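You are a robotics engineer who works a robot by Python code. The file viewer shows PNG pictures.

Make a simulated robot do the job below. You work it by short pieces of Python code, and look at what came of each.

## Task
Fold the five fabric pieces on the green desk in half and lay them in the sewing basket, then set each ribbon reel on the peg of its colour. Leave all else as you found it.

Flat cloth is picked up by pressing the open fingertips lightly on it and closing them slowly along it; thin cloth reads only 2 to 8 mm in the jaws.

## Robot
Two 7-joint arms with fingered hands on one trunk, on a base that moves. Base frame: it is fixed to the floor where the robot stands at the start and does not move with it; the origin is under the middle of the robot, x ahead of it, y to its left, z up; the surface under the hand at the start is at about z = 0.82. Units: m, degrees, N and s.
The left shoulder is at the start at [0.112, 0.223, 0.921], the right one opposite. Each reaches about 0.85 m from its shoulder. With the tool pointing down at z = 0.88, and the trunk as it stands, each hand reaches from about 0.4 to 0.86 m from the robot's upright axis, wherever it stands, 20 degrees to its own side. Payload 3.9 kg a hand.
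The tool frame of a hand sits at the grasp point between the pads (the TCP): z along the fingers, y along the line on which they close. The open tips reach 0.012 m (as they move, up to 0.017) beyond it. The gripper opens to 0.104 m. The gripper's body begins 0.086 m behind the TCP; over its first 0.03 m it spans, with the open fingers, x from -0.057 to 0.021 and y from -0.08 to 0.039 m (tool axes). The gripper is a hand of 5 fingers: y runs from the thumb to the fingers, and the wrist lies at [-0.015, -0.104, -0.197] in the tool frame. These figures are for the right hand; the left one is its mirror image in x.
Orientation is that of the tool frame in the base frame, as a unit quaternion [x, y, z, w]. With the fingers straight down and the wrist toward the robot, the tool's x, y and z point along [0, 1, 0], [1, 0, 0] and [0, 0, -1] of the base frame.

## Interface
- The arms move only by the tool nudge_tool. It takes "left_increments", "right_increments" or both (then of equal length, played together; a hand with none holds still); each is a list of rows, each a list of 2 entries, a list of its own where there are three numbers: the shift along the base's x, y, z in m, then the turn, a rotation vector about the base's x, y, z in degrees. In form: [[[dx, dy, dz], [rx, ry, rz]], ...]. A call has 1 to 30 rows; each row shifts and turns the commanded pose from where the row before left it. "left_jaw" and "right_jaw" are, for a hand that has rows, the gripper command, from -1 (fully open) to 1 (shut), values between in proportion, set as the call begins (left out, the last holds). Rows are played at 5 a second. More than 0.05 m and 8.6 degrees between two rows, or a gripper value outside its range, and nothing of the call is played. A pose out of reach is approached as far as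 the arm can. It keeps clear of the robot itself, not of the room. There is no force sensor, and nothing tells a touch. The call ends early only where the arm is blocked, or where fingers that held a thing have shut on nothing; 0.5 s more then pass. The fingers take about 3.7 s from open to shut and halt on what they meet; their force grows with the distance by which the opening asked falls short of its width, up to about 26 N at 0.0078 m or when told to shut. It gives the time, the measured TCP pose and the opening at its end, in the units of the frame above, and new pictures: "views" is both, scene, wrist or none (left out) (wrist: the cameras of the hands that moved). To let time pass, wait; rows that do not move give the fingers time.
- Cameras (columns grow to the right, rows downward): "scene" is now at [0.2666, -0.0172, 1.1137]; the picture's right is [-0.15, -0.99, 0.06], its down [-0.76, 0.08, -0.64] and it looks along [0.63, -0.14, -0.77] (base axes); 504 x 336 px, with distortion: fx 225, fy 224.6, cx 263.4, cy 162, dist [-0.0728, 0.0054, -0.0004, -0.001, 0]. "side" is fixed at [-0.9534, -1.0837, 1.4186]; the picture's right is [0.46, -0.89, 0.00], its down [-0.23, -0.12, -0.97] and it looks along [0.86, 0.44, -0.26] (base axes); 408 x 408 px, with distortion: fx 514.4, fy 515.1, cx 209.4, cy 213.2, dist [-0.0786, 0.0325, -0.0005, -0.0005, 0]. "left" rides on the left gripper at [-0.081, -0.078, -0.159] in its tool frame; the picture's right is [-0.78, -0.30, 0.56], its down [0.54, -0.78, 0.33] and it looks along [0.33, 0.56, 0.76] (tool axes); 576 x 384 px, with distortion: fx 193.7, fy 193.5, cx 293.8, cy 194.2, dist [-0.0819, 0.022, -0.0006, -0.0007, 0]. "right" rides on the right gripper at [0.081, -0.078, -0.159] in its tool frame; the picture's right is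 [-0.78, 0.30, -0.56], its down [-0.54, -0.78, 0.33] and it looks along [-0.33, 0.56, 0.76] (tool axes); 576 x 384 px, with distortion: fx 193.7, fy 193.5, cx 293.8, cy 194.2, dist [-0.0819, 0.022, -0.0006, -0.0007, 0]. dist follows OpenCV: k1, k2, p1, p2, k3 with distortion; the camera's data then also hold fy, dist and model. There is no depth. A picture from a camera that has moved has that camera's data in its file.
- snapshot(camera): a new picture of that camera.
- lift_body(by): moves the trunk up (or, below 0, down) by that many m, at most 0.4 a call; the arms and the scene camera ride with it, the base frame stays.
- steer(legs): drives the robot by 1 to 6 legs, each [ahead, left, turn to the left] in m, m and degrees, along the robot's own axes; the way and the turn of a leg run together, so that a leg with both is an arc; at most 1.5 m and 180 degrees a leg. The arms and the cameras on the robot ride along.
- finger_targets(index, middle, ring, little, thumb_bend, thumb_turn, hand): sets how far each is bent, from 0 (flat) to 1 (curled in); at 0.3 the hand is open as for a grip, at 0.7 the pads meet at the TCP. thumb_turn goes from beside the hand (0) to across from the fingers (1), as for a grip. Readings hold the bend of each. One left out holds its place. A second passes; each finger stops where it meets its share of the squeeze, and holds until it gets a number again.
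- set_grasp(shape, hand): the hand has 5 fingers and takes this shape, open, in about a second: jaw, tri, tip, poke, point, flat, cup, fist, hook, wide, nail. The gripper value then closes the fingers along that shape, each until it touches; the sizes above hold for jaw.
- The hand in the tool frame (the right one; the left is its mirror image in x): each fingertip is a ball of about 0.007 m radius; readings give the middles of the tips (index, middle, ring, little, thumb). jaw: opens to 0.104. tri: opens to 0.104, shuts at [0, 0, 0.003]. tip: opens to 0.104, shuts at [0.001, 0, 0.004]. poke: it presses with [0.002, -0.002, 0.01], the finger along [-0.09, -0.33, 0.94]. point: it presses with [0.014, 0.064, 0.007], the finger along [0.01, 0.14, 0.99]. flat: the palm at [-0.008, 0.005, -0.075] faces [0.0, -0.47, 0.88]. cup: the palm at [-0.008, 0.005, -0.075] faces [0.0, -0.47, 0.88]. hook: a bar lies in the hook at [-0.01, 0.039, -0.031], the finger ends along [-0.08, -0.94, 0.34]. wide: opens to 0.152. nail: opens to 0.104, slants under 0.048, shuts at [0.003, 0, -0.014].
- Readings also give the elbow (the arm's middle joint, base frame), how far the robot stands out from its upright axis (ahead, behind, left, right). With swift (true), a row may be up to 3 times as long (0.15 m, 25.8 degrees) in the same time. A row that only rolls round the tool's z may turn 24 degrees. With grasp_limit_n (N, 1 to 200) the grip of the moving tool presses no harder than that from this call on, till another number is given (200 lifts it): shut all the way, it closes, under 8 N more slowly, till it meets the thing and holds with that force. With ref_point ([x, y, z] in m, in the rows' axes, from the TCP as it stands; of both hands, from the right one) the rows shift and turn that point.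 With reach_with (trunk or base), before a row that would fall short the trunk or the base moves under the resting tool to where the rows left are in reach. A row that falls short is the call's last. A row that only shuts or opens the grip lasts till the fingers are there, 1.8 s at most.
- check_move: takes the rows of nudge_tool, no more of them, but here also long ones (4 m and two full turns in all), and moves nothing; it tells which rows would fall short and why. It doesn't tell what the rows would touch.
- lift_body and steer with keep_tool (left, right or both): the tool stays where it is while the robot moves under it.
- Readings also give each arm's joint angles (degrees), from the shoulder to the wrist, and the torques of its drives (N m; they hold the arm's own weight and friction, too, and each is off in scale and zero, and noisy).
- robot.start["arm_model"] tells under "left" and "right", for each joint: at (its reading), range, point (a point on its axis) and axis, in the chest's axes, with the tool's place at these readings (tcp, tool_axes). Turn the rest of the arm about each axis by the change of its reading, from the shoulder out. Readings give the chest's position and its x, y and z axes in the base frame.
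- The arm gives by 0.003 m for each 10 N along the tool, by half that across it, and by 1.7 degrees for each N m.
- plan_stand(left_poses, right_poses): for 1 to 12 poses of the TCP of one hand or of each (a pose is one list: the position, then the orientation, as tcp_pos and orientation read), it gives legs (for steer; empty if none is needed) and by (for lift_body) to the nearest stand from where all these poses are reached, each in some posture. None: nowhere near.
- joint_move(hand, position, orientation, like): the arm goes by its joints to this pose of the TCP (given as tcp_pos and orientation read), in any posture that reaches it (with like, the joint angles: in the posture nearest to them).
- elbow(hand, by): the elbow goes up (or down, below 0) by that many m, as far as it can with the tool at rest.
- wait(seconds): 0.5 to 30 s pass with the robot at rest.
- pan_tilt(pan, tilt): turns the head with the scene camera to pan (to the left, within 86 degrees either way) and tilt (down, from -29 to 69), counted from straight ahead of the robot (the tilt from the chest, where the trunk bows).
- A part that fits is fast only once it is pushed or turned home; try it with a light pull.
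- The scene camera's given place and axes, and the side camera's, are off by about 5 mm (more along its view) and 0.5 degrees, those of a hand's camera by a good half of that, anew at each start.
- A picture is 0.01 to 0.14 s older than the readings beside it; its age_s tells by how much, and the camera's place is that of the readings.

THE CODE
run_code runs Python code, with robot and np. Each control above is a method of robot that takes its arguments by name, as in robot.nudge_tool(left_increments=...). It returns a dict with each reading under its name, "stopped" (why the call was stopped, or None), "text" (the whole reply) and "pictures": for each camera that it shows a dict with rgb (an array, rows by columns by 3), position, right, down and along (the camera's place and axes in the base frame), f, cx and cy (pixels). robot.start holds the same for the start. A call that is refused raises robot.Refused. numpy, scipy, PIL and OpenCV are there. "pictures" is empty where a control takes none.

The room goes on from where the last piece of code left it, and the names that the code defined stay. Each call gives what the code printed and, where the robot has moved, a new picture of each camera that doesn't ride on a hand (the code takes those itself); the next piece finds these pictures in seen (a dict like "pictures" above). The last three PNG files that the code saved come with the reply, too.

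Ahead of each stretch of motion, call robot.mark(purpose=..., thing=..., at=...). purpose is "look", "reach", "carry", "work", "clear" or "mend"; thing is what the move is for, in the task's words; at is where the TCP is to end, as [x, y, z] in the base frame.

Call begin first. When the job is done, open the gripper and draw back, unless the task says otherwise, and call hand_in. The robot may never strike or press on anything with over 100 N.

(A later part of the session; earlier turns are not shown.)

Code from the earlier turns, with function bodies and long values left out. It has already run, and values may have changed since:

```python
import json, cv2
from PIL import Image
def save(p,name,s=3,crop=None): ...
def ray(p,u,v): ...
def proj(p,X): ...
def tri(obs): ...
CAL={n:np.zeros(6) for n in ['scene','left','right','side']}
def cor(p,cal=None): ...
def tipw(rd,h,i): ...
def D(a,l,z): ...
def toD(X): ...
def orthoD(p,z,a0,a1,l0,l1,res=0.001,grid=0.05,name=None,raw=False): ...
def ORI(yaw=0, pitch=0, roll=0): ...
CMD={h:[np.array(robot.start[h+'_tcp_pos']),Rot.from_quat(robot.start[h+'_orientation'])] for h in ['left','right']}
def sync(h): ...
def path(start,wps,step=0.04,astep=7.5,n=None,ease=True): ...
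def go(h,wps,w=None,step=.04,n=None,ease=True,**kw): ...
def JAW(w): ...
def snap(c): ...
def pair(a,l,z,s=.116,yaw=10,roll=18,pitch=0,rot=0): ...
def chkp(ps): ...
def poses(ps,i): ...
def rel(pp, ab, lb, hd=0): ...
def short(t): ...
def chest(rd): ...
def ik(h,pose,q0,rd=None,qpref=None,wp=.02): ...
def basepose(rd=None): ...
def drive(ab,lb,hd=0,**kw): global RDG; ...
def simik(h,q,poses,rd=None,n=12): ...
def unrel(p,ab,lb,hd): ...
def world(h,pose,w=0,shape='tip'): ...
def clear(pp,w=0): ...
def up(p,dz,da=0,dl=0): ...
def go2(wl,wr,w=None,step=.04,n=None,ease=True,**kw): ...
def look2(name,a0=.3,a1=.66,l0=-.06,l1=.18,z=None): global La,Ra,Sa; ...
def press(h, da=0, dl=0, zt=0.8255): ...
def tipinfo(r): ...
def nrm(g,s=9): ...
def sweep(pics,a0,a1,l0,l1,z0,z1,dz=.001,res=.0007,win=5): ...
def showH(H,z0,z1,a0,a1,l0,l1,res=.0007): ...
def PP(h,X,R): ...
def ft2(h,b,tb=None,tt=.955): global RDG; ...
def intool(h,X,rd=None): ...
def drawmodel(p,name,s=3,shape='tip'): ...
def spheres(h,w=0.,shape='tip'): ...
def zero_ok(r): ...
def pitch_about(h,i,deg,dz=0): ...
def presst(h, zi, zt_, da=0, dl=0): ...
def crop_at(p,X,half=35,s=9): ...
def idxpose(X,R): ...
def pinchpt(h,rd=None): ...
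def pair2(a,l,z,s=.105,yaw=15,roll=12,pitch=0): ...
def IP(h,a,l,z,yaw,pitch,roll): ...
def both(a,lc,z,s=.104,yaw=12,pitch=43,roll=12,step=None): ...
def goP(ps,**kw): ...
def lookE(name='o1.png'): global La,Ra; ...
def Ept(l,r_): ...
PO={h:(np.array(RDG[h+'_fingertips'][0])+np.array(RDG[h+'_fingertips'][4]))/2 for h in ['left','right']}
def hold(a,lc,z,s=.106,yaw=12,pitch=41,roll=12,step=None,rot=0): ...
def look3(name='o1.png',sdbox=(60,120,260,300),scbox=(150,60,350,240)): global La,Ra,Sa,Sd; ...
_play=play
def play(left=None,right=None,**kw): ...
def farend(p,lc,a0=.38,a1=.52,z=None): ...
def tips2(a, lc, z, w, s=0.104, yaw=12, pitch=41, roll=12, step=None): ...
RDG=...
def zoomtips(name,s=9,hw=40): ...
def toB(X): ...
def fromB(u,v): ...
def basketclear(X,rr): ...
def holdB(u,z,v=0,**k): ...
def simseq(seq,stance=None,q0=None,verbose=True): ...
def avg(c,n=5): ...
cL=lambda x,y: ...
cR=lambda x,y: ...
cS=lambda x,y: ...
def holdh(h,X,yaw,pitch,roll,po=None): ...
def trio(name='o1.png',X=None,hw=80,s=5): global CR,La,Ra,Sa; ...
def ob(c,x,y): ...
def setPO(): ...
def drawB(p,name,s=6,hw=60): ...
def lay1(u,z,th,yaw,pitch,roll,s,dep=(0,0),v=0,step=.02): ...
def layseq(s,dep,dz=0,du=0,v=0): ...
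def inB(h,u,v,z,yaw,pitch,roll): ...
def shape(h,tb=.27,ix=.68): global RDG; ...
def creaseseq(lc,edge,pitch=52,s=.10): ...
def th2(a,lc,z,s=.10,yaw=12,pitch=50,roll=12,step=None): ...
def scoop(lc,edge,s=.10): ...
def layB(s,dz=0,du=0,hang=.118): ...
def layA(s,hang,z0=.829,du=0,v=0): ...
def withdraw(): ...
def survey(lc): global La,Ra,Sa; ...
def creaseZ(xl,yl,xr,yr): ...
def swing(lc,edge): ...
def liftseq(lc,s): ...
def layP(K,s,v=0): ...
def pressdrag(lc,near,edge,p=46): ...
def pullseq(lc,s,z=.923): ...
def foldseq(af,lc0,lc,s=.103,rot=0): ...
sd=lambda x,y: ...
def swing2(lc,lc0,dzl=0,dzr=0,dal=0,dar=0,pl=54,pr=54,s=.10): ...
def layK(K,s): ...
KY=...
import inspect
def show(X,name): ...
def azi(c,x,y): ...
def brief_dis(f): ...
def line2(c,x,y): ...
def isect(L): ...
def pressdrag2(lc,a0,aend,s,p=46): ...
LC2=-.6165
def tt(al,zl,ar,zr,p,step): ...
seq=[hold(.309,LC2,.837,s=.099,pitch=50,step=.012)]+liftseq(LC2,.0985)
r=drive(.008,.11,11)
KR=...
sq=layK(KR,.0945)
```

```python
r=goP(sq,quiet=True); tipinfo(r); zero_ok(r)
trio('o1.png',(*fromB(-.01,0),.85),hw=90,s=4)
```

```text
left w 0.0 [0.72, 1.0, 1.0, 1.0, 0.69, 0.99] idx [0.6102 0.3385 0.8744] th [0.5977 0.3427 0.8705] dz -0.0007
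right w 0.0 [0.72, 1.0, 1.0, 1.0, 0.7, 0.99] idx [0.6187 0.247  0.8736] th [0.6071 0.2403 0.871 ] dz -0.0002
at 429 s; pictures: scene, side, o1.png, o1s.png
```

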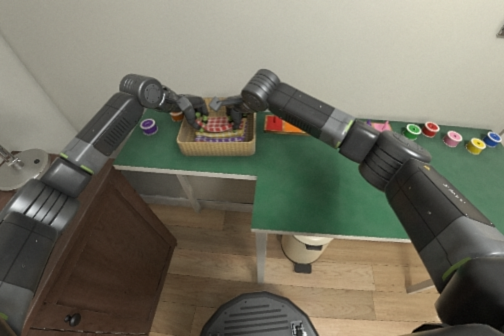

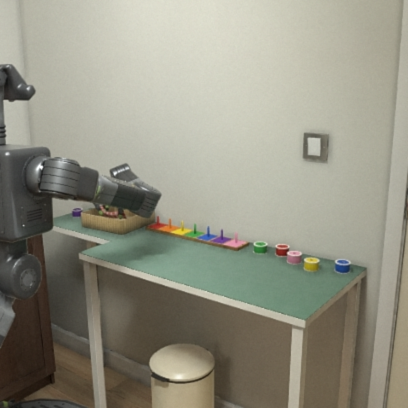

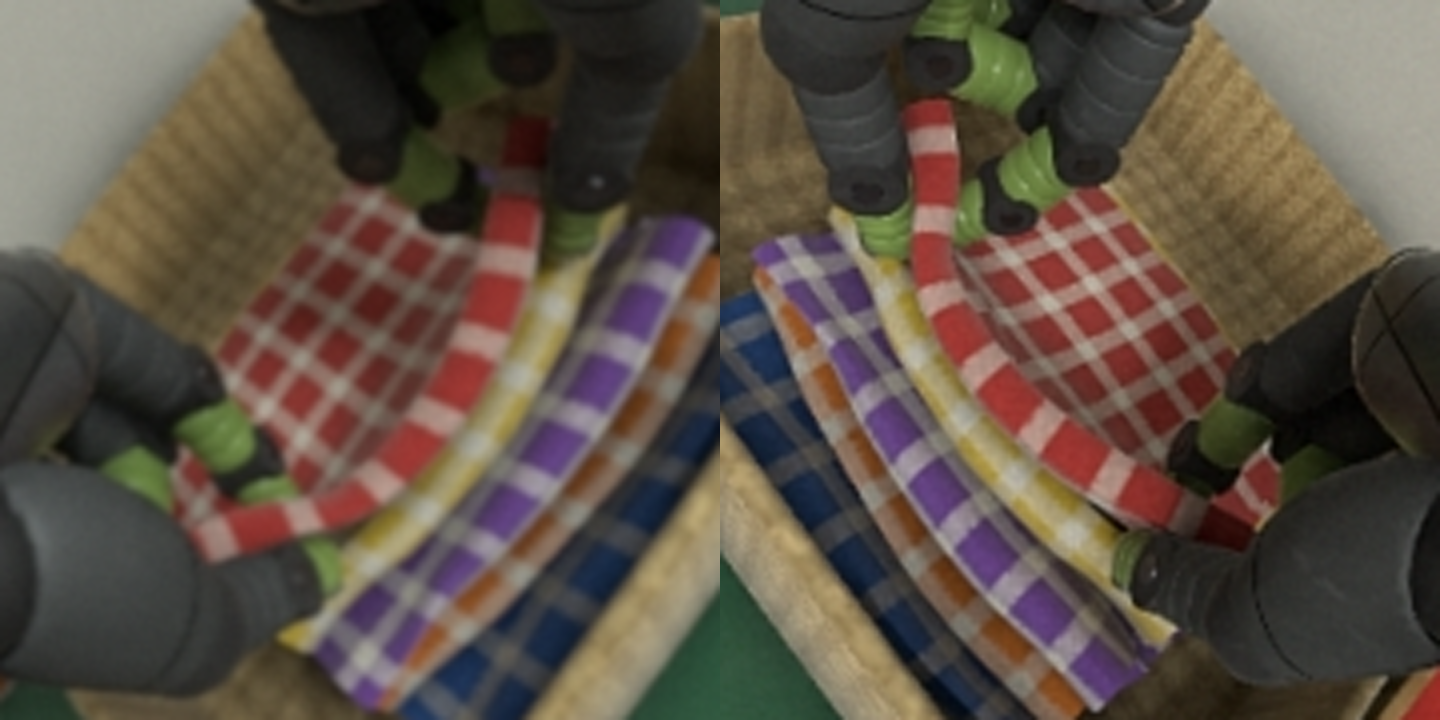

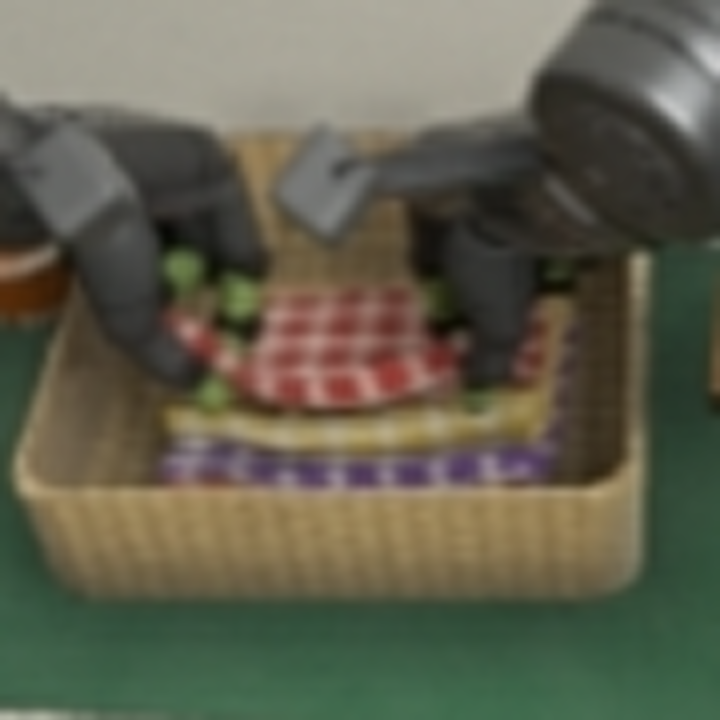

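```python
robot.mark(purpose='clear',thing='red fabric piece',at=[float(x) for x in D(*fromB(-.055,-.03),.975)])
r=ft2('left',.75,.39); r=ft2('right',.75,.39); tipinfo(r)
for h in ('left','right'): print(h,toB(toD(tipw(r,h,4))))
trio('o1.png',(*fromB(-.02,0),.85),hw=100,s=4)
```

```text
left w 0.0309 [0.75, 1.0, 1.0, 1.0, 0.4, 0.96] idx [0.6028 0.3422 0.8772] th [0.5606 0.3568 0.8689] dz 0.0003
right w 0.0309 [0.75, 1.0, 1.0, 1.0, 0.43, 0.96] idx [0.6116 0.2399 0.8767] th [0.5731 0.2174 0.8686] dz -0.0005
left [-0.0832  0.0704]
right [-0.0837 -0.0696]
at 431 s; pictures: scene, side, o1.png, o1s.png
```

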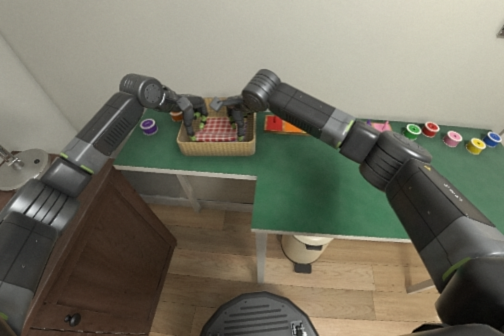

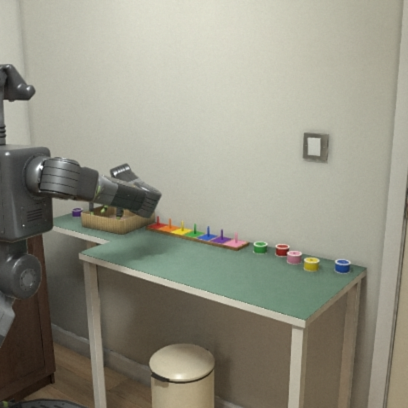

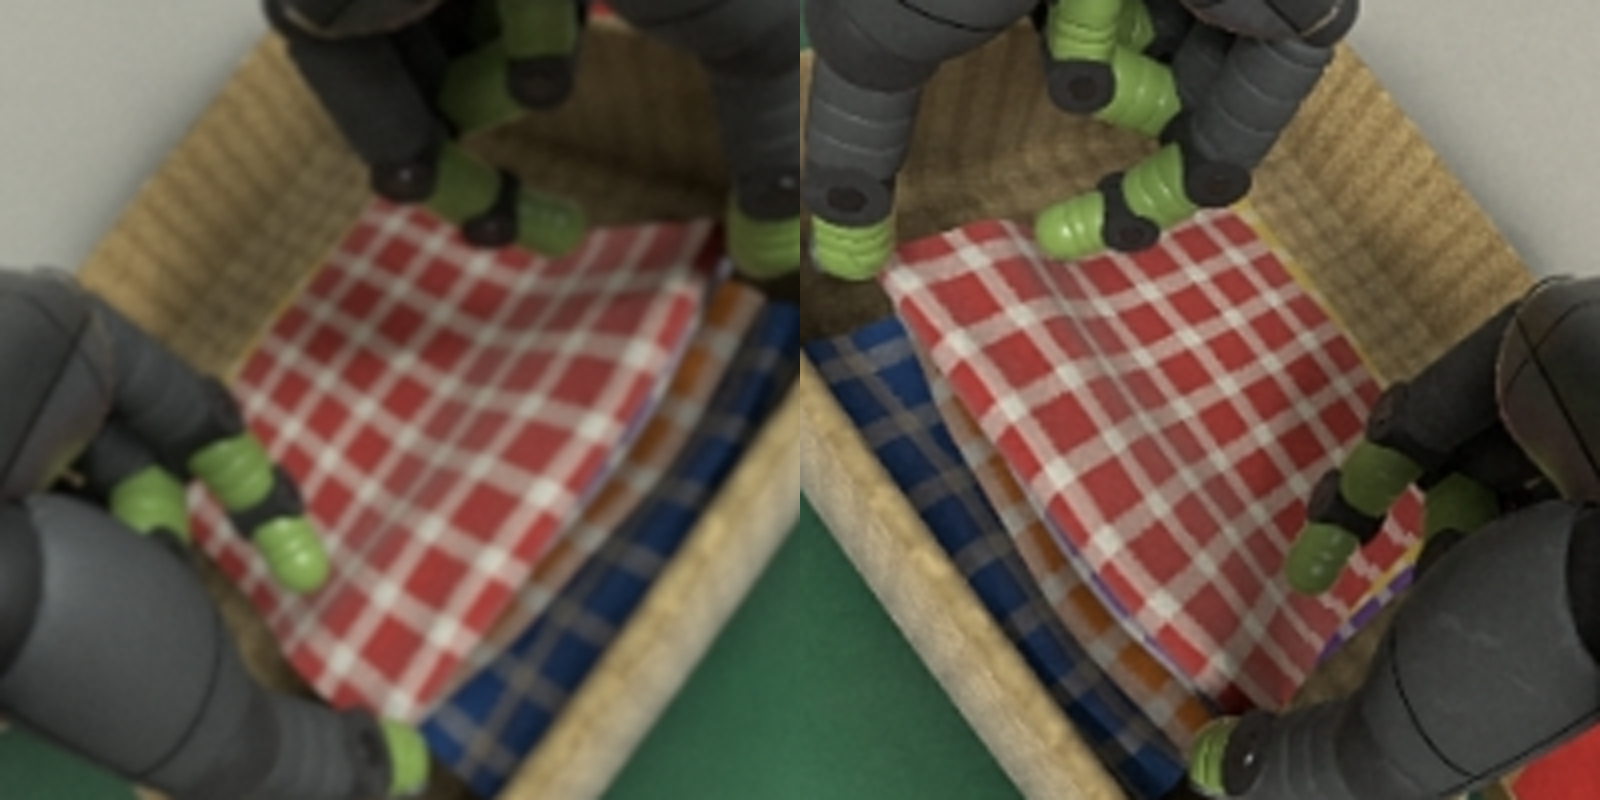

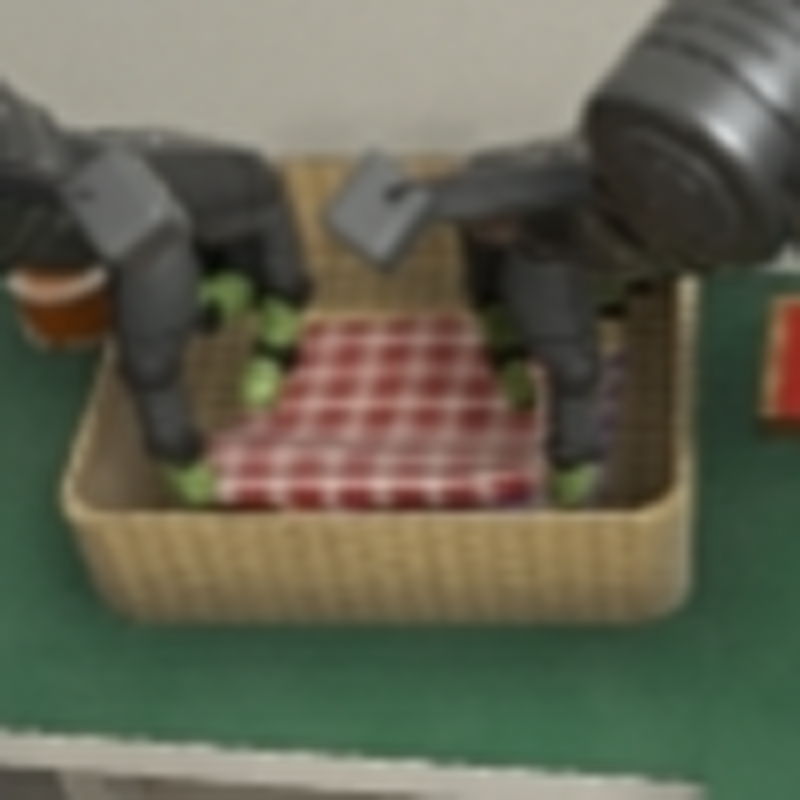

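```python
for f in (ORI,simik,simseq,go,go2,path,play,sync,JAW,drive,shape,clear,avg,snap,cor,trio,ob,proj,tri): 
    brief_dis(f); print()
am=robot.start['arm_model']
for j in am['left']['joints'] if 'joints' in am['left'] else am['left']: print(j)
print(RDG['trunk travel left (down, up)'],RDG['chest position'],RDG['stands out'])
```

```text
ALL TO_BOOL to L18 rows RETURN_VALUE N 1 += =>N ; EXTENDED_ARG to L14 SWAP SWAP =>w ; RERAISE SWAP SWAP =>i ; RERAISE SWAP SWAP =>i ; RERAISE

play (left=None, right=None, **kw) max + NULL len + NULL left COPY TO_BOOL to L1 BUILD_LIST CALL len + NULL right COPY TO_BOOL to L2 BUILD_LIST CALL CALL =>n ; n 30 bool(<=) to L6 'left' left BUILD_TUPLE 'right' right BUILD_TUPLE BUILD_TUPLE GET_ITER h rows SWAP BUILD_MAP SWAP GET_ITER to L5 UNPACK_SEQUENCE =>h, rows ; rows to L4 to L3 h '_increments' + rows Z BUILD_LIST n len + NULL rows CALL - * + MAP_ADD to L3 END_FOR =>a ; =>h ; =>rows ; robot check_move () BUILD_MAP a DICT_MERGE CALL_FUNCTION_EX 'text' BINARY_SUBSCR =>t ; 'fall short' t CONTAINS_OP to L6 print + NULL 'NOT PLAYED:' short + NULL t CALL CALL RuntimeError + NULL 'would fall short' CALL RAISE_VARARGS _play + NULL () left, right ('left', 'right') BUILD_CONST_KEY_MAP kw DICT_MERGE CALL_FUNCTION_EX RETURN_VALUE SWAP SWAP =>rows ; =>h ; RERAISE

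sync (h) np array + NULL|self RDG h '_tcp_pos' + BINARY_SUBSCR CALL Rot from_quat + NULL|self RDG h '_orientation' + BINARY_SUBSCR CALL BUILD_LIST CMD h => ; None

JAW (w) float + NULL np clip + NULL|self 1 2 w * 0.104 / - -1 1 CALL CALL RETURN_VALUE

drive (ab, lb, hd=0, **kw) basepose + NULL CALL =>b, hd ; b 2 BINARY_SUBSCR - =>dh ; Rot from_euler + NULL|self 'z' b 2 BINARY_SUBSCR dh 2 / + UNARY_NEGATIVE True ('degrees',) CALL_KW apply + NULL|self ab, b 0 BINARY_SUBSCR - lb, b 1 BINARY_SUBSCR - 0 BUILD_LIST CALL =>v ; abs + NULL dh CALL 0.001 bool(<) to L1 1 to L2 np radians + NULL|self dh CALL 2 / np sin + NULL|self np radians + NULL|self dh CALL 2 / CALL / =>k ; robot steer () 'legs' float + NULL v 0 BINARY_SUBSCR k * CALL float + NULL v 1 BINARY_SUBSCR k * CALL float + NULL dh CALL BUILD_LIST BUILD_LIST BUILD_MAP kw DICT_MERGE CALL_FUNCTION_EX =>r, r ; =>RDG ; tag + NULL r 'pictures' BINARY_SUBSCR CALL sync + NULL 'left' CALL sync + NULL 'right' CALL print + NULL 'base' basepose + NULL CALL r 'stopped' BINARY_SUBSCR 't' r 'time_s' BINARY_SUBSCR CALL r 'stopped' BINARY_SUBSCR TO_BOOL to L3 print + NULL r 'text' BINARY_SUBSCR CALL r RETURN_VALUE

shape (h, tb=0.27, ix=0.68) robot finger_targets + NULL|self ix 1 1 1 tb 0.955 h ('index', 'middle', 'ring', 'little', 'thumb_bend', 'thumb_turn', 'hand') CALL_KW =>r, r ; =>RDG ; r 'stopped' BINARY_SUBSCR TO_BOOL to L1 print + NULL r 'stopped' BINARY_SUBSCR CALL r RETURN_VALUE

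clear (pp, w=0) world + NULL 'left' pp 0 BINARY_SUBSCR w CALL UNPACK_SEQUENCE =>A, ra ; world + NULL 'right' pp 1 BINARY_SUBSCR w CALL UNPACK_SEQUENCE =>B, rb ; np linalg norm + NULL|self A None None BUILD_SLICE None BUILD_TUPLE BINARY_SUBSCR B None BINARY_SUBSCR - 2 ('axis',) CALL_KW ra None None BUILD_SLICE None BUILD_TUPLE BINARY_SUBSCR - rb None BINARY_SUBSCR - =>d ; np unravel_index + NULL|self d argmin + NULL|self CALL d shape CALL =>ij ; basketclear + NULL A, ra CALL basketclear + NULL B, rb CALL =>br, bl ; np ones + NULL|self len + NULL A CALL bool CALL =>m ; False m BUILD_LIST (0, 5, 6) LIST_EXTEND => ; 'hands %.3f %s basket L %.3f(%d) R %.3f(%d) low %.3f wall %.3f' d min + NULL|self CALL tuple + NULL map + NULL int ij CALL CALL bl min + NULL|self CALL bl argmin + NULL|self CALL br min + NULL|self CALL br argmin + NULL|self CALL min + NULL A, m 2 BUILD_TUPLE BINARY_SUBSCR ra, m BINARY_SUBSCR - min + NULL|self CALL B, m 2 BUILD_TUPLE BINARY_SUBSCR rb, m BINARY_SUBSCR - min + NULL|self CALL CALL 0.768 max + NULL A None None BUILD_SLICE 0 BUILD_TUPLE BINARY_SUBSCR ra + max + NULL|self CALL B None None BUILD_SLICE 0 BUILD_TUPLE BINARY_SUBSCR rb + max + NULL|self CALL CALL - BUILD_TUPLE % RETURN_VALUE

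avg (c, n=5) range + NULL n CALL GET_ITER _ SWAP BUILD_LIST SWAP GET_ITER to L2 =>_ ; snap + NULL c CALL LIST_APPEND to L1 END_FOR =>ps ; =>_ ; ps 0 BINARY_SUBSCR =>p ; np mean + NULL|self ps GET_ITER q SWAP BUILD_LIST SWAP GET_ITER to L4 =>q, q ; 'rgb' BINARY_SUBSCR astype + NULL|self float CALL LIST_APPEND to L3 END_FOR SWAP =>q ; 0 CALL astype + NULL|self np uint8 CALL p 'rgb' => ; p RETURN_VALUE SWAP SWAP =>_ ; RERAISE SWAP SWAP =>q ; RERAISE

snap (c) robot snapshot + NULL|self c ('camera',) CALL_KW 'pictures' BINARY_SUBSCR c BINARY_SUBSCR =>p, c ; p 'cam' => ; p RETURN_VALUE

cor (p, cal=None) cal COPY TO_BOOL to L1 CAL p 'cam' BINARY_SUBSCR BINARY_SUBSCR =>c ; np stack + NULL|self p 'right' BINARY_SUBSCR p 'down' BINARY_SUBSCR p 'along' BINARY_SUBSCR BUILD_LIST 1 CALL =>M ; Rot from_matrix + NULL|self M CALL as_matrix + NULL|self CALL =>M ; M Rot from_rotvec + NULL|self c 3 None BINARY_SLICE CALL as_matrix + NULL|self CALL @ =>M2 ; dict + NULL p CALL =>q ; np array + NULL|self p 'position' BINARY_SUBSCR CALL M, c None 3 BINARY_SLICE @ + q 'position' => ; M2 T UNPACK_SEQUENCE q 'right' => ; q 'down' => ; q 'along' => ; q RETURN_VALUE

trio (name='o1.png', X=None, hw=80, s=5) avg + NULL 'left' 3 CALL =>La ; avg + NULL 'right' 3 CALL =>Ra ; avg + NULL 'scene' 3 CALL =>Sa ; BUILD_LIST =>o ; BUILD_MAP =>CR ; La 1 BUILD_TUPLE Ra 1 BUILD_TUPLE Sa 2 BUILD_TUPLE BUILD_TUPLE GET_ITER to L2 UNPACK_SEQUENCE =>p, k ; proj + NULL cor + NULL p CALL D + NULL X CALL_FUNCTION_EX CALL UNPACK_SEQUENCE =>u, v ; hw, k // =>h, p ; 'rgb' BINARY_SUBSCR shape None 2 BINARY_SLICE UNPACK_SEQUENCE =>H, W ; int + NULL np clip + NULL|self u, h - 0 W 2 h * - CALL CALL =>u0 ; int + NULL np clip + NULL|self v, h - 0 H 2 h * - CALL CALL =>v0, p ; u0, v0 s, k * BUILD_TUPLE CR p 'cam' BINARY_SUBSCR =>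 ; o append + NULL|self cv2 resize + NULL|self np ascontiguousarray + NULL|self p 'rgb' BINARY_SUBSCR v0, v0 2 h * + BUILD_SLICE u0, u0 2 h * + BUILD_SLICE BUILD_TUPLE BINARY_SUBSCR CALL None s, k * s, k * cv2 INTER_CUBIC ('fx', 'fy', 'interpolation') CALL_KW CALL to L1 END_FOR Image fromarray + NULL|self np hstack + NULL|self o None 2 BINARY_SLICE CALL CALL save + NULL|self name CALL Image fromarray + NULL|self o 2 BINARY_SUBSCR CALL save + NULL|self name replace + NULL|self '.png' 's.png' CALL CALL o 0 BINARY_SUBSCR shape 1 BINARY_SUBSCR CR 'off' => ; None

ob (c, x, y) CR c BINARY_SUBSCR UNPACK_SEQUENCE =>p, u0 ; =>v0, s ; c 'right' bool(==) to L1 x CR 'off' BINARY_SUBSCR -= =>x ; cor + NULL p CALL u0, x 0.5 + s / + 0.5 - v0, y 0.5 + s / + 0.5 - BUILD_TUPLE RETURN_VALUE

proj (p, X) np asarray + NULL|self X float CALL =>X, X ; shape None -1 BINARY_SLICE =>sh, X ; reshape + NULL|self -1 3 CALL np array + NULL|self p 'position' BINARY_SUBSCR CALL - =>X ; X np array + NULL|self p 'right' BINARY_SUBSCR CALL @ =>x, X ; np array + NULL|self p 'down' BINARY_SUBSCR CALL @ =>y, X ; np array + NULL|self p 'along' BINARY_SUBSCR CALL @ =>z ; np where + NULL|self z 0.001 < np nan z CALL =>z, x ; z / =>x, y ; z / =>y ; p 'dist' BINARY_SUBSCR UNPACK_SEQUENCE =>k1, k2 ; =>p1, p2 ; =>k3, x ; x * y, y * + =>r2 ; np where + NULL|self r2 5 > np nan r2 CALL =>r2 ; 1 k1, r2 * + k2, r2 2 ** * + k3, r2 3 ** * + =>k ; x, k * 2 p1 * x * y * + p2, r2 2 x * x * + * + =>xd, y ; k * p1, r2 2 y * y * + * + 2 p2 * x * y * + =>yd ; np stack + NULL|self p 'f' BINARY_SUBSCR xd * p 'cx' BINARY_SUBSCR + p get + NULL|self 'fy' p 'f' BINARY_SUBSCR CALL yd * p 'cy' BINARY_SUBSCR + BUILD_LIST -1 CALL reshape BUILD_LIST sh LIST_EXTEND 2 LIST_APPEND INTRINSIC_LIST_TO_TUPLE CALL_FUNCTION_EX RETURN_VALUE

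tri (obs) np zeros + NULL|self (3, 3) CALL =>A ; np zeros + NULL|self 3 CALL =>b ; BUILD_LIST =>rs ; obs GET_ITER to L2 UNPACK_SEQUENCE =>p, u ; =>v ; ray + NULL p, u v CALL UNPACK_SEQUENCE =>o, d ; np eye + NULL|self 3 CALL np outer + NULL|self d, d CALL - =>M, A ; M += =>A, b ; M, o @ += =>b, rs ; append + NULL|self o, M BUILD_TUPLE CALL to L1 END_FOR np linalg solve + NULL|self A, b CALL =>X, X ; rs GET_ITER o M SWAP BUILD_LIST SWAP GET_ITER to L4 UNPACK_SEQUENCE =>o, M ; round + NULL float + NULL np linalg norm + NULL|self M, X o - @ CALL CALL 4 CALL LIST_APPEND to L3 END_FOR SWAP =>M ; =>o ; BUILD_TUPLE RETURN_VALUE SWAP SWAP =>M ; =>o ; RERAISE

at
range
point
axis
slides
tcp
tool_axes
[-0.27, 0.121] [0.0114, 0.1069, 1.1549] [0.69, 0.38, 0.43, 0.36]
at 431 s; pictures: none, as the robot has not moved
```

```python
print(am['left']['range'],am['right']['range'])
print(CAL)
for f in (ORI,simik,go,go2): 
    brief_dis(f); print()
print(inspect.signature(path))
```

```text
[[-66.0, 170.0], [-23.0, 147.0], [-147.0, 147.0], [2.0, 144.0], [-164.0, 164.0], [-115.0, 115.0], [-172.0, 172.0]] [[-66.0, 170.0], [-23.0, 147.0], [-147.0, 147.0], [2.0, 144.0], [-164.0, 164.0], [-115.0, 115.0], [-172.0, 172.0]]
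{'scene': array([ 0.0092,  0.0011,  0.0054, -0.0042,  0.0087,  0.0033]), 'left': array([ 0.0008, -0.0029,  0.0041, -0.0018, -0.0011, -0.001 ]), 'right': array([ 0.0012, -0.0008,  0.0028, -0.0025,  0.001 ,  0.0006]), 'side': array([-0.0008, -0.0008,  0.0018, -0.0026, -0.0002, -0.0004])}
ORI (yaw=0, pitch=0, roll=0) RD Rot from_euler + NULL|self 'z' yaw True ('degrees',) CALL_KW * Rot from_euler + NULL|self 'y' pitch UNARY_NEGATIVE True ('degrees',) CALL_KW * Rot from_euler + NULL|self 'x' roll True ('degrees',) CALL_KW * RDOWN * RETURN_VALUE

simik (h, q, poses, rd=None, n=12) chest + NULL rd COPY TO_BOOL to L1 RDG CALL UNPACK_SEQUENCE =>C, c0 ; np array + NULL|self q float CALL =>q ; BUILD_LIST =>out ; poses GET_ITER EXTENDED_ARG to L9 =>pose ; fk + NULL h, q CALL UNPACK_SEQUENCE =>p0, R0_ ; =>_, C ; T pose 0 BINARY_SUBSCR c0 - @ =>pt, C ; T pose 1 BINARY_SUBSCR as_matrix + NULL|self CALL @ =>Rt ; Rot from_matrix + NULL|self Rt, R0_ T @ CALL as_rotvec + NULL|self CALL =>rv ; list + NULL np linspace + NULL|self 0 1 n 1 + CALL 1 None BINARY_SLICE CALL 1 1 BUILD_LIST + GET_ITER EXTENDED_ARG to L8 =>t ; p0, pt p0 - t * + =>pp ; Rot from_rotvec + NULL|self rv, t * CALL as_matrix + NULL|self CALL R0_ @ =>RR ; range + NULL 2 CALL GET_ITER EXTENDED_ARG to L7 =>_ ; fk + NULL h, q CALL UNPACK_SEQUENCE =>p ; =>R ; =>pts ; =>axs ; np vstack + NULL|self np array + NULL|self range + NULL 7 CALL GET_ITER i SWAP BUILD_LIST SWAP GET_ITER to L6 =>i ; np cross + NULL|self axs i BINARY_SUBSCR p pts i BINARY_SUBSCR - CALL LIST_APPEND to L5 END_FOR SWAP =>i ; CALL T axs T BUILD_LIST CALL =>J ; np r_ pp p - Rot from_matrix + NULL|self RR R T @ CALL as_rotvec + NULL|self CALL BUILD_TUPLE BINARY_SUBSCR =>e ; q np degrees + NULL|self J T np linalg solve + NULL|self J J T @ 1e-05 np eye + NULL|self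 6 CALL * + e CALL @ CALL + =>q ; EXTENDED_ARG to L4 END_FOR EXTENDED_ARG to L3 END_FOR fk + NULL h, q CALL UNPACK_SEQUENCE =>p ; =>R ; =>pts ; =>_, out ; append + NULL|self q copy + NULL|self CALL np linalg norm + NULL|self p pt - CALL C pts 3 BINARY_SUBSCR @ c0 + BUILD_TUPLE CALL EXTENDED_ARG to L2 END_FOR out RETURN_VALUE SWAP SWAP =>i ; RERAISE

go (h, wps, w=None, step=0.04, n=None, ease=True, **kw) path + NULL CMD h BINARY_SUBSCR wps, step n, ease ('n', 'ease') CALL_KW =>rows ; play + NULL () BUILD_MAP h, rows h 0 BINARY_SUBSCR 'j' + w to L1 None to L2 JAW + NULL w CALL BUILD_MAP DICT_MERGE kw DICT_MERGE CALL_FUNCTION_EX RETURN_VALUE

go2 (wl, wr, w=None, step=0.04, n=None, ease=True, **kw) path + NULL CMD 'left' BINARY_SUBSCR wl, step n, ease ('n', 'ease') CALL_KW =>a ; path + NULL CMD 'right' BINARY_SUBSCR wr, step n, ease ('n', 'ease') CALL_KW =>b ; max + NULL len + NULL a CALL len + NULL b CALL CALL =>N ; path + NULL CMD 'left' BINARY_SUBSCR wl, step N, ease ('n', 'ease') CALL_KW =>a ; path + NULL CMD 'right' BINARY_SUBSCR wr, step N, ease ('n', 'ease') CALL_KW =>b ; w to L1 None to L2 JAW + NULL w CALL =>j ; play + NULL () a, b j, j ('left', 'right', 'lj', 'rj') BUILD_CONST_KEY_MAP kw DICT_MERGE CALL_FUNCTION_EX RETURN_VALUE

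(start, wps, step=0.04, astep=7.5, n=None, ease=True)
at 431 s; pictures: none, as the robot has not moved
```

```python
for f in (simseq,_play,basketclear,orthoD,ray): 
    brief_dis(f); print()
```

```text
simseq (seq, stance=None, q0=None, verbose=True) ('left', 'right') GET_ITER h SWAP BUILD_MAP SWAP GET_ITER to L4 =>h, h ; np array + NULL|self q0 TO_BOOL to L2 q0, h BINARY_SUBSCR to L3 RDG h '_joint angles' + BINARY_SUBSCR CALL MAP_ADD to L1 END_FOR =>qs ; =>h ; seq GET_ITER EXTENDED_ARG to L14 =>pp ; tuple + NULL <code object <genexpr> at 0x7f8227242830, file "code78", line 5> MAKE_FUNCTION pp GET_ITER CALL CALL =>pp ; stance TO_BOOL to L6 rel + NULL pp BUILD_LIST stance LIST_EXTEND INTRINSIC_LIST_TO_TUPLE CALL_FUNCTION_EX to L7 pp =>pr ; '' =>s ; enumerate + NULL 'left' 'right' BUILD_LIST CALL GET_ITER to L12 UNPACK_SEQUENCE =>i, h ; simik + NULL h, qs h BINARY_SUBSCR pr, i BINARY_SUBSCR BUILD_LIST CALL 0 BINARY_SUBSCR UNPACK_SEQUENCE =>q, e ; =>el, q ; qs, h => ; stance TO_BOOL to L9 unrel + NULL el BUILD_LIST stance LIST_EXTEND INTRINSIC_LIST_TO_TUPLE CALL_FUNCTION_EX to L10 toD + NULL el CALL =>el ; s ' %s q%s e%.3f el%s' h 0 BINARY_SUBSCR q round + NULL|self 0 CALL astype + NULL|self int CALL tolist + NULL|self CALL e, el round + NULL|self 2 CALL tolist + NULL|self CALL BUILD_TUPLE % += =>s ; h 'left' bool(==) to L11 to L8 s ' lamp%.2f' np hypot + NULL|self el 0 BINARY_SUBSCR 0.32 - el 1 BINARY_SUBSCR 0.724 - CALL % += =>s ; to L8 END_FOR verbose TO_BOOL to L13 EXTENDED_ARG to L5 print + NULL s '|' clear + NULL pp CALL CALL EXTENDED_ARG to L5 END_FOR qs RETURN_VALUE SWAP SWAP =>h ; RERAISE

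play (left=None, right=None, lj=None, rj=None, quiet=False, **kw) max + NULL len + NULL left COPY TO_BOOL to L1 BUILD_LIST CALL len + NULL right COPY TO_BOOL to L2 BUILD_LIST CALL CALL =>n ; BUILD_LIST (0, 0, 0) LIST_EXTEND BUILD_LIST (0, 0, 0) LIST_EXTEND BUILD_LIST =>Z ; range + NULL 0 n 30 CALL GET_ITER to L16 =>i ; dict + NULL kw CALL =>a ; 'left' left, lj BUILD_TUPLE 'right' right, rj BUILD_TUPLE BUILD_TUPLE GET_ITER to L7 UNPACK_SEQUENCE =>h, rows ; =>j ; rows to L5 to L4 rows, Z BUILD_LIST n len + NULL rows CALL - * + i, i 30 + BINARY_SLICE a, h '_increments' + => ; j to L6 to L4 float + NULL j CALL a, h '_jaw' + => ; to L4 END_FOR robot nudge_tool () BUILD_MAP a DICT_MERGE CALL_FUNCTION_EX =>r, r ; =>RDG ; ('left', 'right') GET_ITER h SWAP BUILD_LIST SWAP GET_ITER to L10 =>h, h ; '_increments' + a CONTAINS_OP to L9 to L8 h LIST_APPEND to L8 END_FOR =>hs ; =>h ; hs GET_ITER to L14 =>h ; a, h '_increments' + BINARY_SUBSCR GET_ITER to L13 UNPACK_SEQUENCE =>dp ; =>dr ; CMD h BINARY_SUBSCR 0 BINARY_SUBSCR dp + Rot from_rotvec + NULL|self dr True ('degrees',) CALL_KW CMD h BINARY_SUBSCR 1 BINARY_SUBSCR * BUILD_LIST CMD h => ; to L12 END_FOR to L11 END_FOR r 'stopped' BINARY_SUBSCR TO_BOOL to L15 to L3 to L17 END_FOR quiet TO_BOOL to L18 r 'stopped' BINARY_SUBSCR TO_BOOL to L19 brief + NULL r hs CALL r 'stopped' BINARY_SUBSCR TO_BOOL to L22 hs GET_ITER to L21 =>h ; sync + NULL h CALL to L20 END_FOR RuntimeError + NULL 'stopped' CALL RAISE_VARARGS r RETURN_VALUE SWAP SWAP =>h ; RERAISE

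basketclear (X, rr) np abs + NULL|self toB + NULL X CALL CALL BHW BK 'r' BINARY_SUBSCR - - =>q ; np linalg norm + NULL|self np maximum + NULL|self q 0 CALL 1 ('axis',) CALL_KW np minimum + NULL|self q max + NULL|self 1 CALL 0 CALL + BK 'r' BINARY_SUBSCR - =>sdf ; np maximum + NULL|self np abs + NULL|self sdf BK 't' BINARY_SUBSCR 2 / + CALL BK 't' BINARY_SUBSCR 2 / - 0 CALL =>dh ; np maximum + NULL|self X None None BUILD_SLICE 2 BUILD_TUPLE BINARY_SUBSCR BK 'z' BINARY_SUBSCR - 0 CALL =>dz ; np hypot + NULL|self dh, dz CALL rr - RETURN_VALUE

orthoD (p, z, a0, a1, l0, l1, res=0.001, grid=0.05, name=None, raw=False) dict + NULL raw TO_BOOL to L1 p to L2 cor + NULL p CALL CALL =>q ; ('position', 'right', 'down', 'along') GET_ITER to L4 =>k ; toD + NULL q, k BINARY_SUBSCR CALL q, k => ; to L3 END_FOR ortho + NULL q, z a0, a1 l0, l1 res, grid name CALL RETURN_VALUE

ray (p, u, v) KD + NULL p CALL UNPACK_SEQUENCE =>K, D ; cv2 undistortPointsIter + NULL|self np array + NULL|self u, v BUILD_LIST BUILD_LIST BUILD_LIST float CALL K, D None None cv2 TERM_CRITERIA_COUNT cv2 TERM_CRITERIA_EPS | 100 1e-09 BUILD_TUPLE CALL (0, 0) BINARY_SUBSCR =>n ; n 0 BINARY_SUBSCR np array + NULL|self p 'right' BINARY_SUBSCR CALL * n 1 BINARY_SUBSCR np array + NULL|self p 'down' BINARY_SUBSCR CALL * + np array + NULL|self p 'along' BINARY_SUBSCR CALL + =>d ; np array + NULL|self p 'position' BINARY_SUBSCR CALL d np linalg norm + NULL|self d CALL / BUILD_TUPLE RETURN_VALUE
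at 431 s; pictures: none, as the robot has not moved
```

```python
def P_(a,l,z,yaw=0,pitch=0,roll=0): return (D(a,l,z),ORI(yaw,pitch,roll))
def sim1(h,poses,q=None,stance=None,w=.06,shape='jaw'):
    q=np.array(RDG[h+'_joint angles']) if q is None else q
    for ps in poses:
        pr=rel([ps,ps],*stance)[0] if stance else ps
        q,e,el=simik(h,q,[pr])[0]
        el=unrel(el,*stance) if stance else toD(el)
        A,ra=world(h,ps,w,shape)
        print(h[0],np.round(toD(ps[0]),3),'q',q.round(0).astype(int).tolist(),'e%.3f'%e,'el',el.round(2).tolist(),'lamp %.2f'%np.hypot(el[0]-.32,el[1]-.724),'wall %.3f'%(.768-(A[:,0]+ra).max()),'bask %.3f'%basketclear(A,ra).min())
    return q
for yaw in (-10,0,10,20):
    print('yaw',yaw)
    sim1('left',[P_(.62,.38,.96,yaw-8,8),P_(.705,.462,.848,yaw,10),P_(.68,.3,.96,yaw-10,10),P_(.698,.056,.864,-15,10),P_(.635,.545,.848,yaw,10)])
```

```text
yaw -10
l [0.62 0.38 0.96] q [68, 30, -48, 77, 57, -66, 5] e0.000 el [0.23, 0.53, 1.04] lamp 0.21 wall 0.085 bask 0.065
l [0.705 0.462 0.848] q [71, 16, -46, 30, 62, -44, -21] e0.000 el [0.27, 0.46, 1.04] lamp 0.26 wall 0.006 bask 0.023
l [0.68 0.3  0.96] q [74, 15, -51, 60, 53, -60, 3] e0.000 el [0.28, 0.46, 1.06] lamp 0.27 wall 0.026 bask 0.083
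l [0.698 0.056 0.864] q [81, -31, -56, 0, 40, -33, 12] e0.003 el [0.29, 0.2, 1.11] lamp 0.52 wall 0.010 bask 0.093
l [0.635 0.545 0.848] q [98, 12, -12, -38, 71, -33, -84] e0.000 el [0.29, 0.46, 1.2] lamp 0.27 wall 0.076 bask 0.109
yaw 0
l [0.62 0.38 0.96] q [68, 29, -49, 80, 47, -69, 19] e0.000 el [0.23, 0.53, 1.04] lamp 0.22 wall 0.091 bask 0.066
l [0.705 0.462 0.848] q [69, 18, -49, 38, 48, -44, 3] e0.000 el [0.27, 0.47, 1.03] lamp 0.26 wall 0.010 bask 0.031
l [0.68 0.3  0.96] q [73, 14, -52, 63, 43, -63, 18] e0.000 el [0.28, 0.45, 1.05] lamp 0.27 wall 0.031 bask 0.083
l [0.698 0.056 0.864] q [81, -31, -55, 0, 39, -33, 12] e0.003 el [0.29, 0.2, 1.11] lamp 0.52 wall 0.010 bask 0.093
l [0.635 0.545 0.848] q [101, 11, -8, -44, 70, -22, -80] e0.000 el [0.29, 0.45, 1.22] lamp 0.27 wall 0.080 bask 0.116
yaw 10
l [0.62 0.38 0.96] q [68, 28, -50, 82, 39, -73, 32] e0.000 el [0.24, 0.52, 1.04] lamp 0.22 wall 0.094 bask 0.068
l [0.705 0.462 0.848] q [68, 17, -51, 42, 36, -46, 22] e0.000 el [0.26, 0.47, 1.03] lamp 0.26 wall 0.010 bask 0.029
l [0.68 0.3  0.96] q [73, 13, -53, 65, 34, -67, 31] e0.000 el [0.28, 0.45, 1.05] lamp 0.28 wall 0.035 bask 0.083
l [0.698 0.056 0.864] q [81, -31, -55, 0, 39, -33, 12] e0.003 el [0.29, 0.2, 1.11] lamp 0.52 wall 0.010 bask 0.093
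l [0.635 0.545 0.848] q [103, 9, -7, -48, 68, -12, -71] e0.000 el [0.29, 0.44, 1.23] lamp 0.29 wall 0.080 bask 0.107
yaw 20
l [0.62 0.38 0.96] q [68, 25, -51, 83, 31, -79, 43] e0.000 el [0.24, 0.51, 1.04] lamp 0.23 wall 0.093 bask 0.070
l [0.705 0.462 0.848] q [69, 15, -53, 42, 26, -51, 38] e0.000 el [0.27, 0.46, 1.03] lamp 0.27 wall 0.010 bask 0.020
l [0.68 0.3  0.96] q [73, 10, -55, 65, 26, -72, 42] e0.000 el [0.29, 0.43, 1.05] lamp 0.29 wall 0.035 bask 0.084
l [0.698 0.056 0.864] q [81, -31, -55, 0, 39, -33, 12] e0.003 el [0.29, 0.2, 1.11] lamp 0.52 wall 0.010 bask 0.093
l [0.635 0.545 0.848] q [103, 2, -16, -50, 68, -8, -53] e0.000 el [0.3, 0.4, 1.23] lamp 0.32 wall 0.080 bask 0.102
at 431 s; pictures: none, as the robot has not moved
```

```python
def upw(h,dz,step=None):
    t=() if step is None else (step,)
    return (CMD[h][0]+np.array([0,0,dz]),CMD[h][1])+t
wl=[upw('left',.04,.018),P_(.612,.37,.955,-17,9,-3),P_(.622,.43,.955,-3,11,0)]
wr=[upw('right',.04,.018),P_(.59,.17,.965,22,12,4),P_(.49,-.08,.98,12,22,3)]
simseq(list(zip([w[:2] for w in wl],[w[:2] for w in wr])))
robot.mark(purpose='clear',thing='red fabric piece',at=[float(x) for x in D(.622,.43,.955)])
r=go2(wl,wr,step=.04)
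robot.mark(purpose='reach',thing='orange ribbon reel',at=[float(x) for x in D(.705,.462,.848)])
RDG=robot.set_grasp(shape='tri',hand='left')
print(RDG['left_fingertips'],RDG['left_bend'],RDG['left_width'])
L0=avg('left',6); save(L0,'l0.png',3) if False else None
Image.fromarray(cv2.resize(L0['rgb'],None,fx=3,fy=3,interpolation=cv2.INTER_CUBIC)).save('l0.png')
Sa=avg('scene',6)
Image.fromarray(cv2.resize(np.ascontiguousarray(Sa['rgb'][70:190,120:320]),None,fx=7,fy=7,interpolation=cv2.INTER_CUBIC)).save('s0.png')
```

```text
l q[66, 26, -49, 72, 61, -67, 1] e0.000 el[0.24, 0.51, 1.03] lamp0.23 r q[74, 14, -67, 72, 50, -64, 34] e0.000 el[0.38, -0.11, 1.05] | hands 0.033 (23, 23) basket L 0.058(0) R 0.057(0) low 0.916 wall 0.090
 l q[66, 30, -47, 79, 57, -65, 8] e0.000 el[0.22, 0.53, 1.03] lamp0.21 r q[72, 28, -65, 99, 37, -73, 54] e0.000 el[0.37, -0.19, 1.05] | hands 0.105 (23, 23) basket L 0.070(0) R 0.073(0) low 0.956 wall 0.113
 l q[65, 33, -47, 81, 45, -65, 20] e0.000 el[0.21, 0.55, 1.03] lamp0.21 r q[53, 81, -55, 139, 31, -58, 70] e0.000 el[0.19, -0.41, 1.12] | hands 0.387 (23, 23) basket L 0.066(0) R 0.267(5) low 0.955 wall 0.108
left t 435.1 desk [0.6223 0.4303 0.9556] err [0.0004 0.0003 0.0006] rot [ 0.2  0.2 -0.2] w 0.0309 q [65.0, 33.3, -46.2, 80.3, 45.2, -65.2, 19.4] elb [0.21 0.54 1.03]
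right t 435.1 desk [ 0.4898 -0.0794  0.9803] err [-0.0001  0.0006  0.0003] rot [-0.1  0.2  0.2] w 0.0309 q [54.4, 80.4, -56.1, 138.7, 30.9, -59.0, 69.6] elb [ 0.19 -0.41  1.12]
[[-0.0083, 0.0571, 0.0038], [0.0092, 0.0547, 0.0043], [0.024, -0.0076, -0.0564], [0.036, -0.0093, -0.0638], [-0.0009, -0.0588, 0.001]] [0.31, 0.33, 0.96, 0.98, 0.35, 0.98] 0.0949
at 437 s; pictures: scene, side, l0.png, s0.png
```

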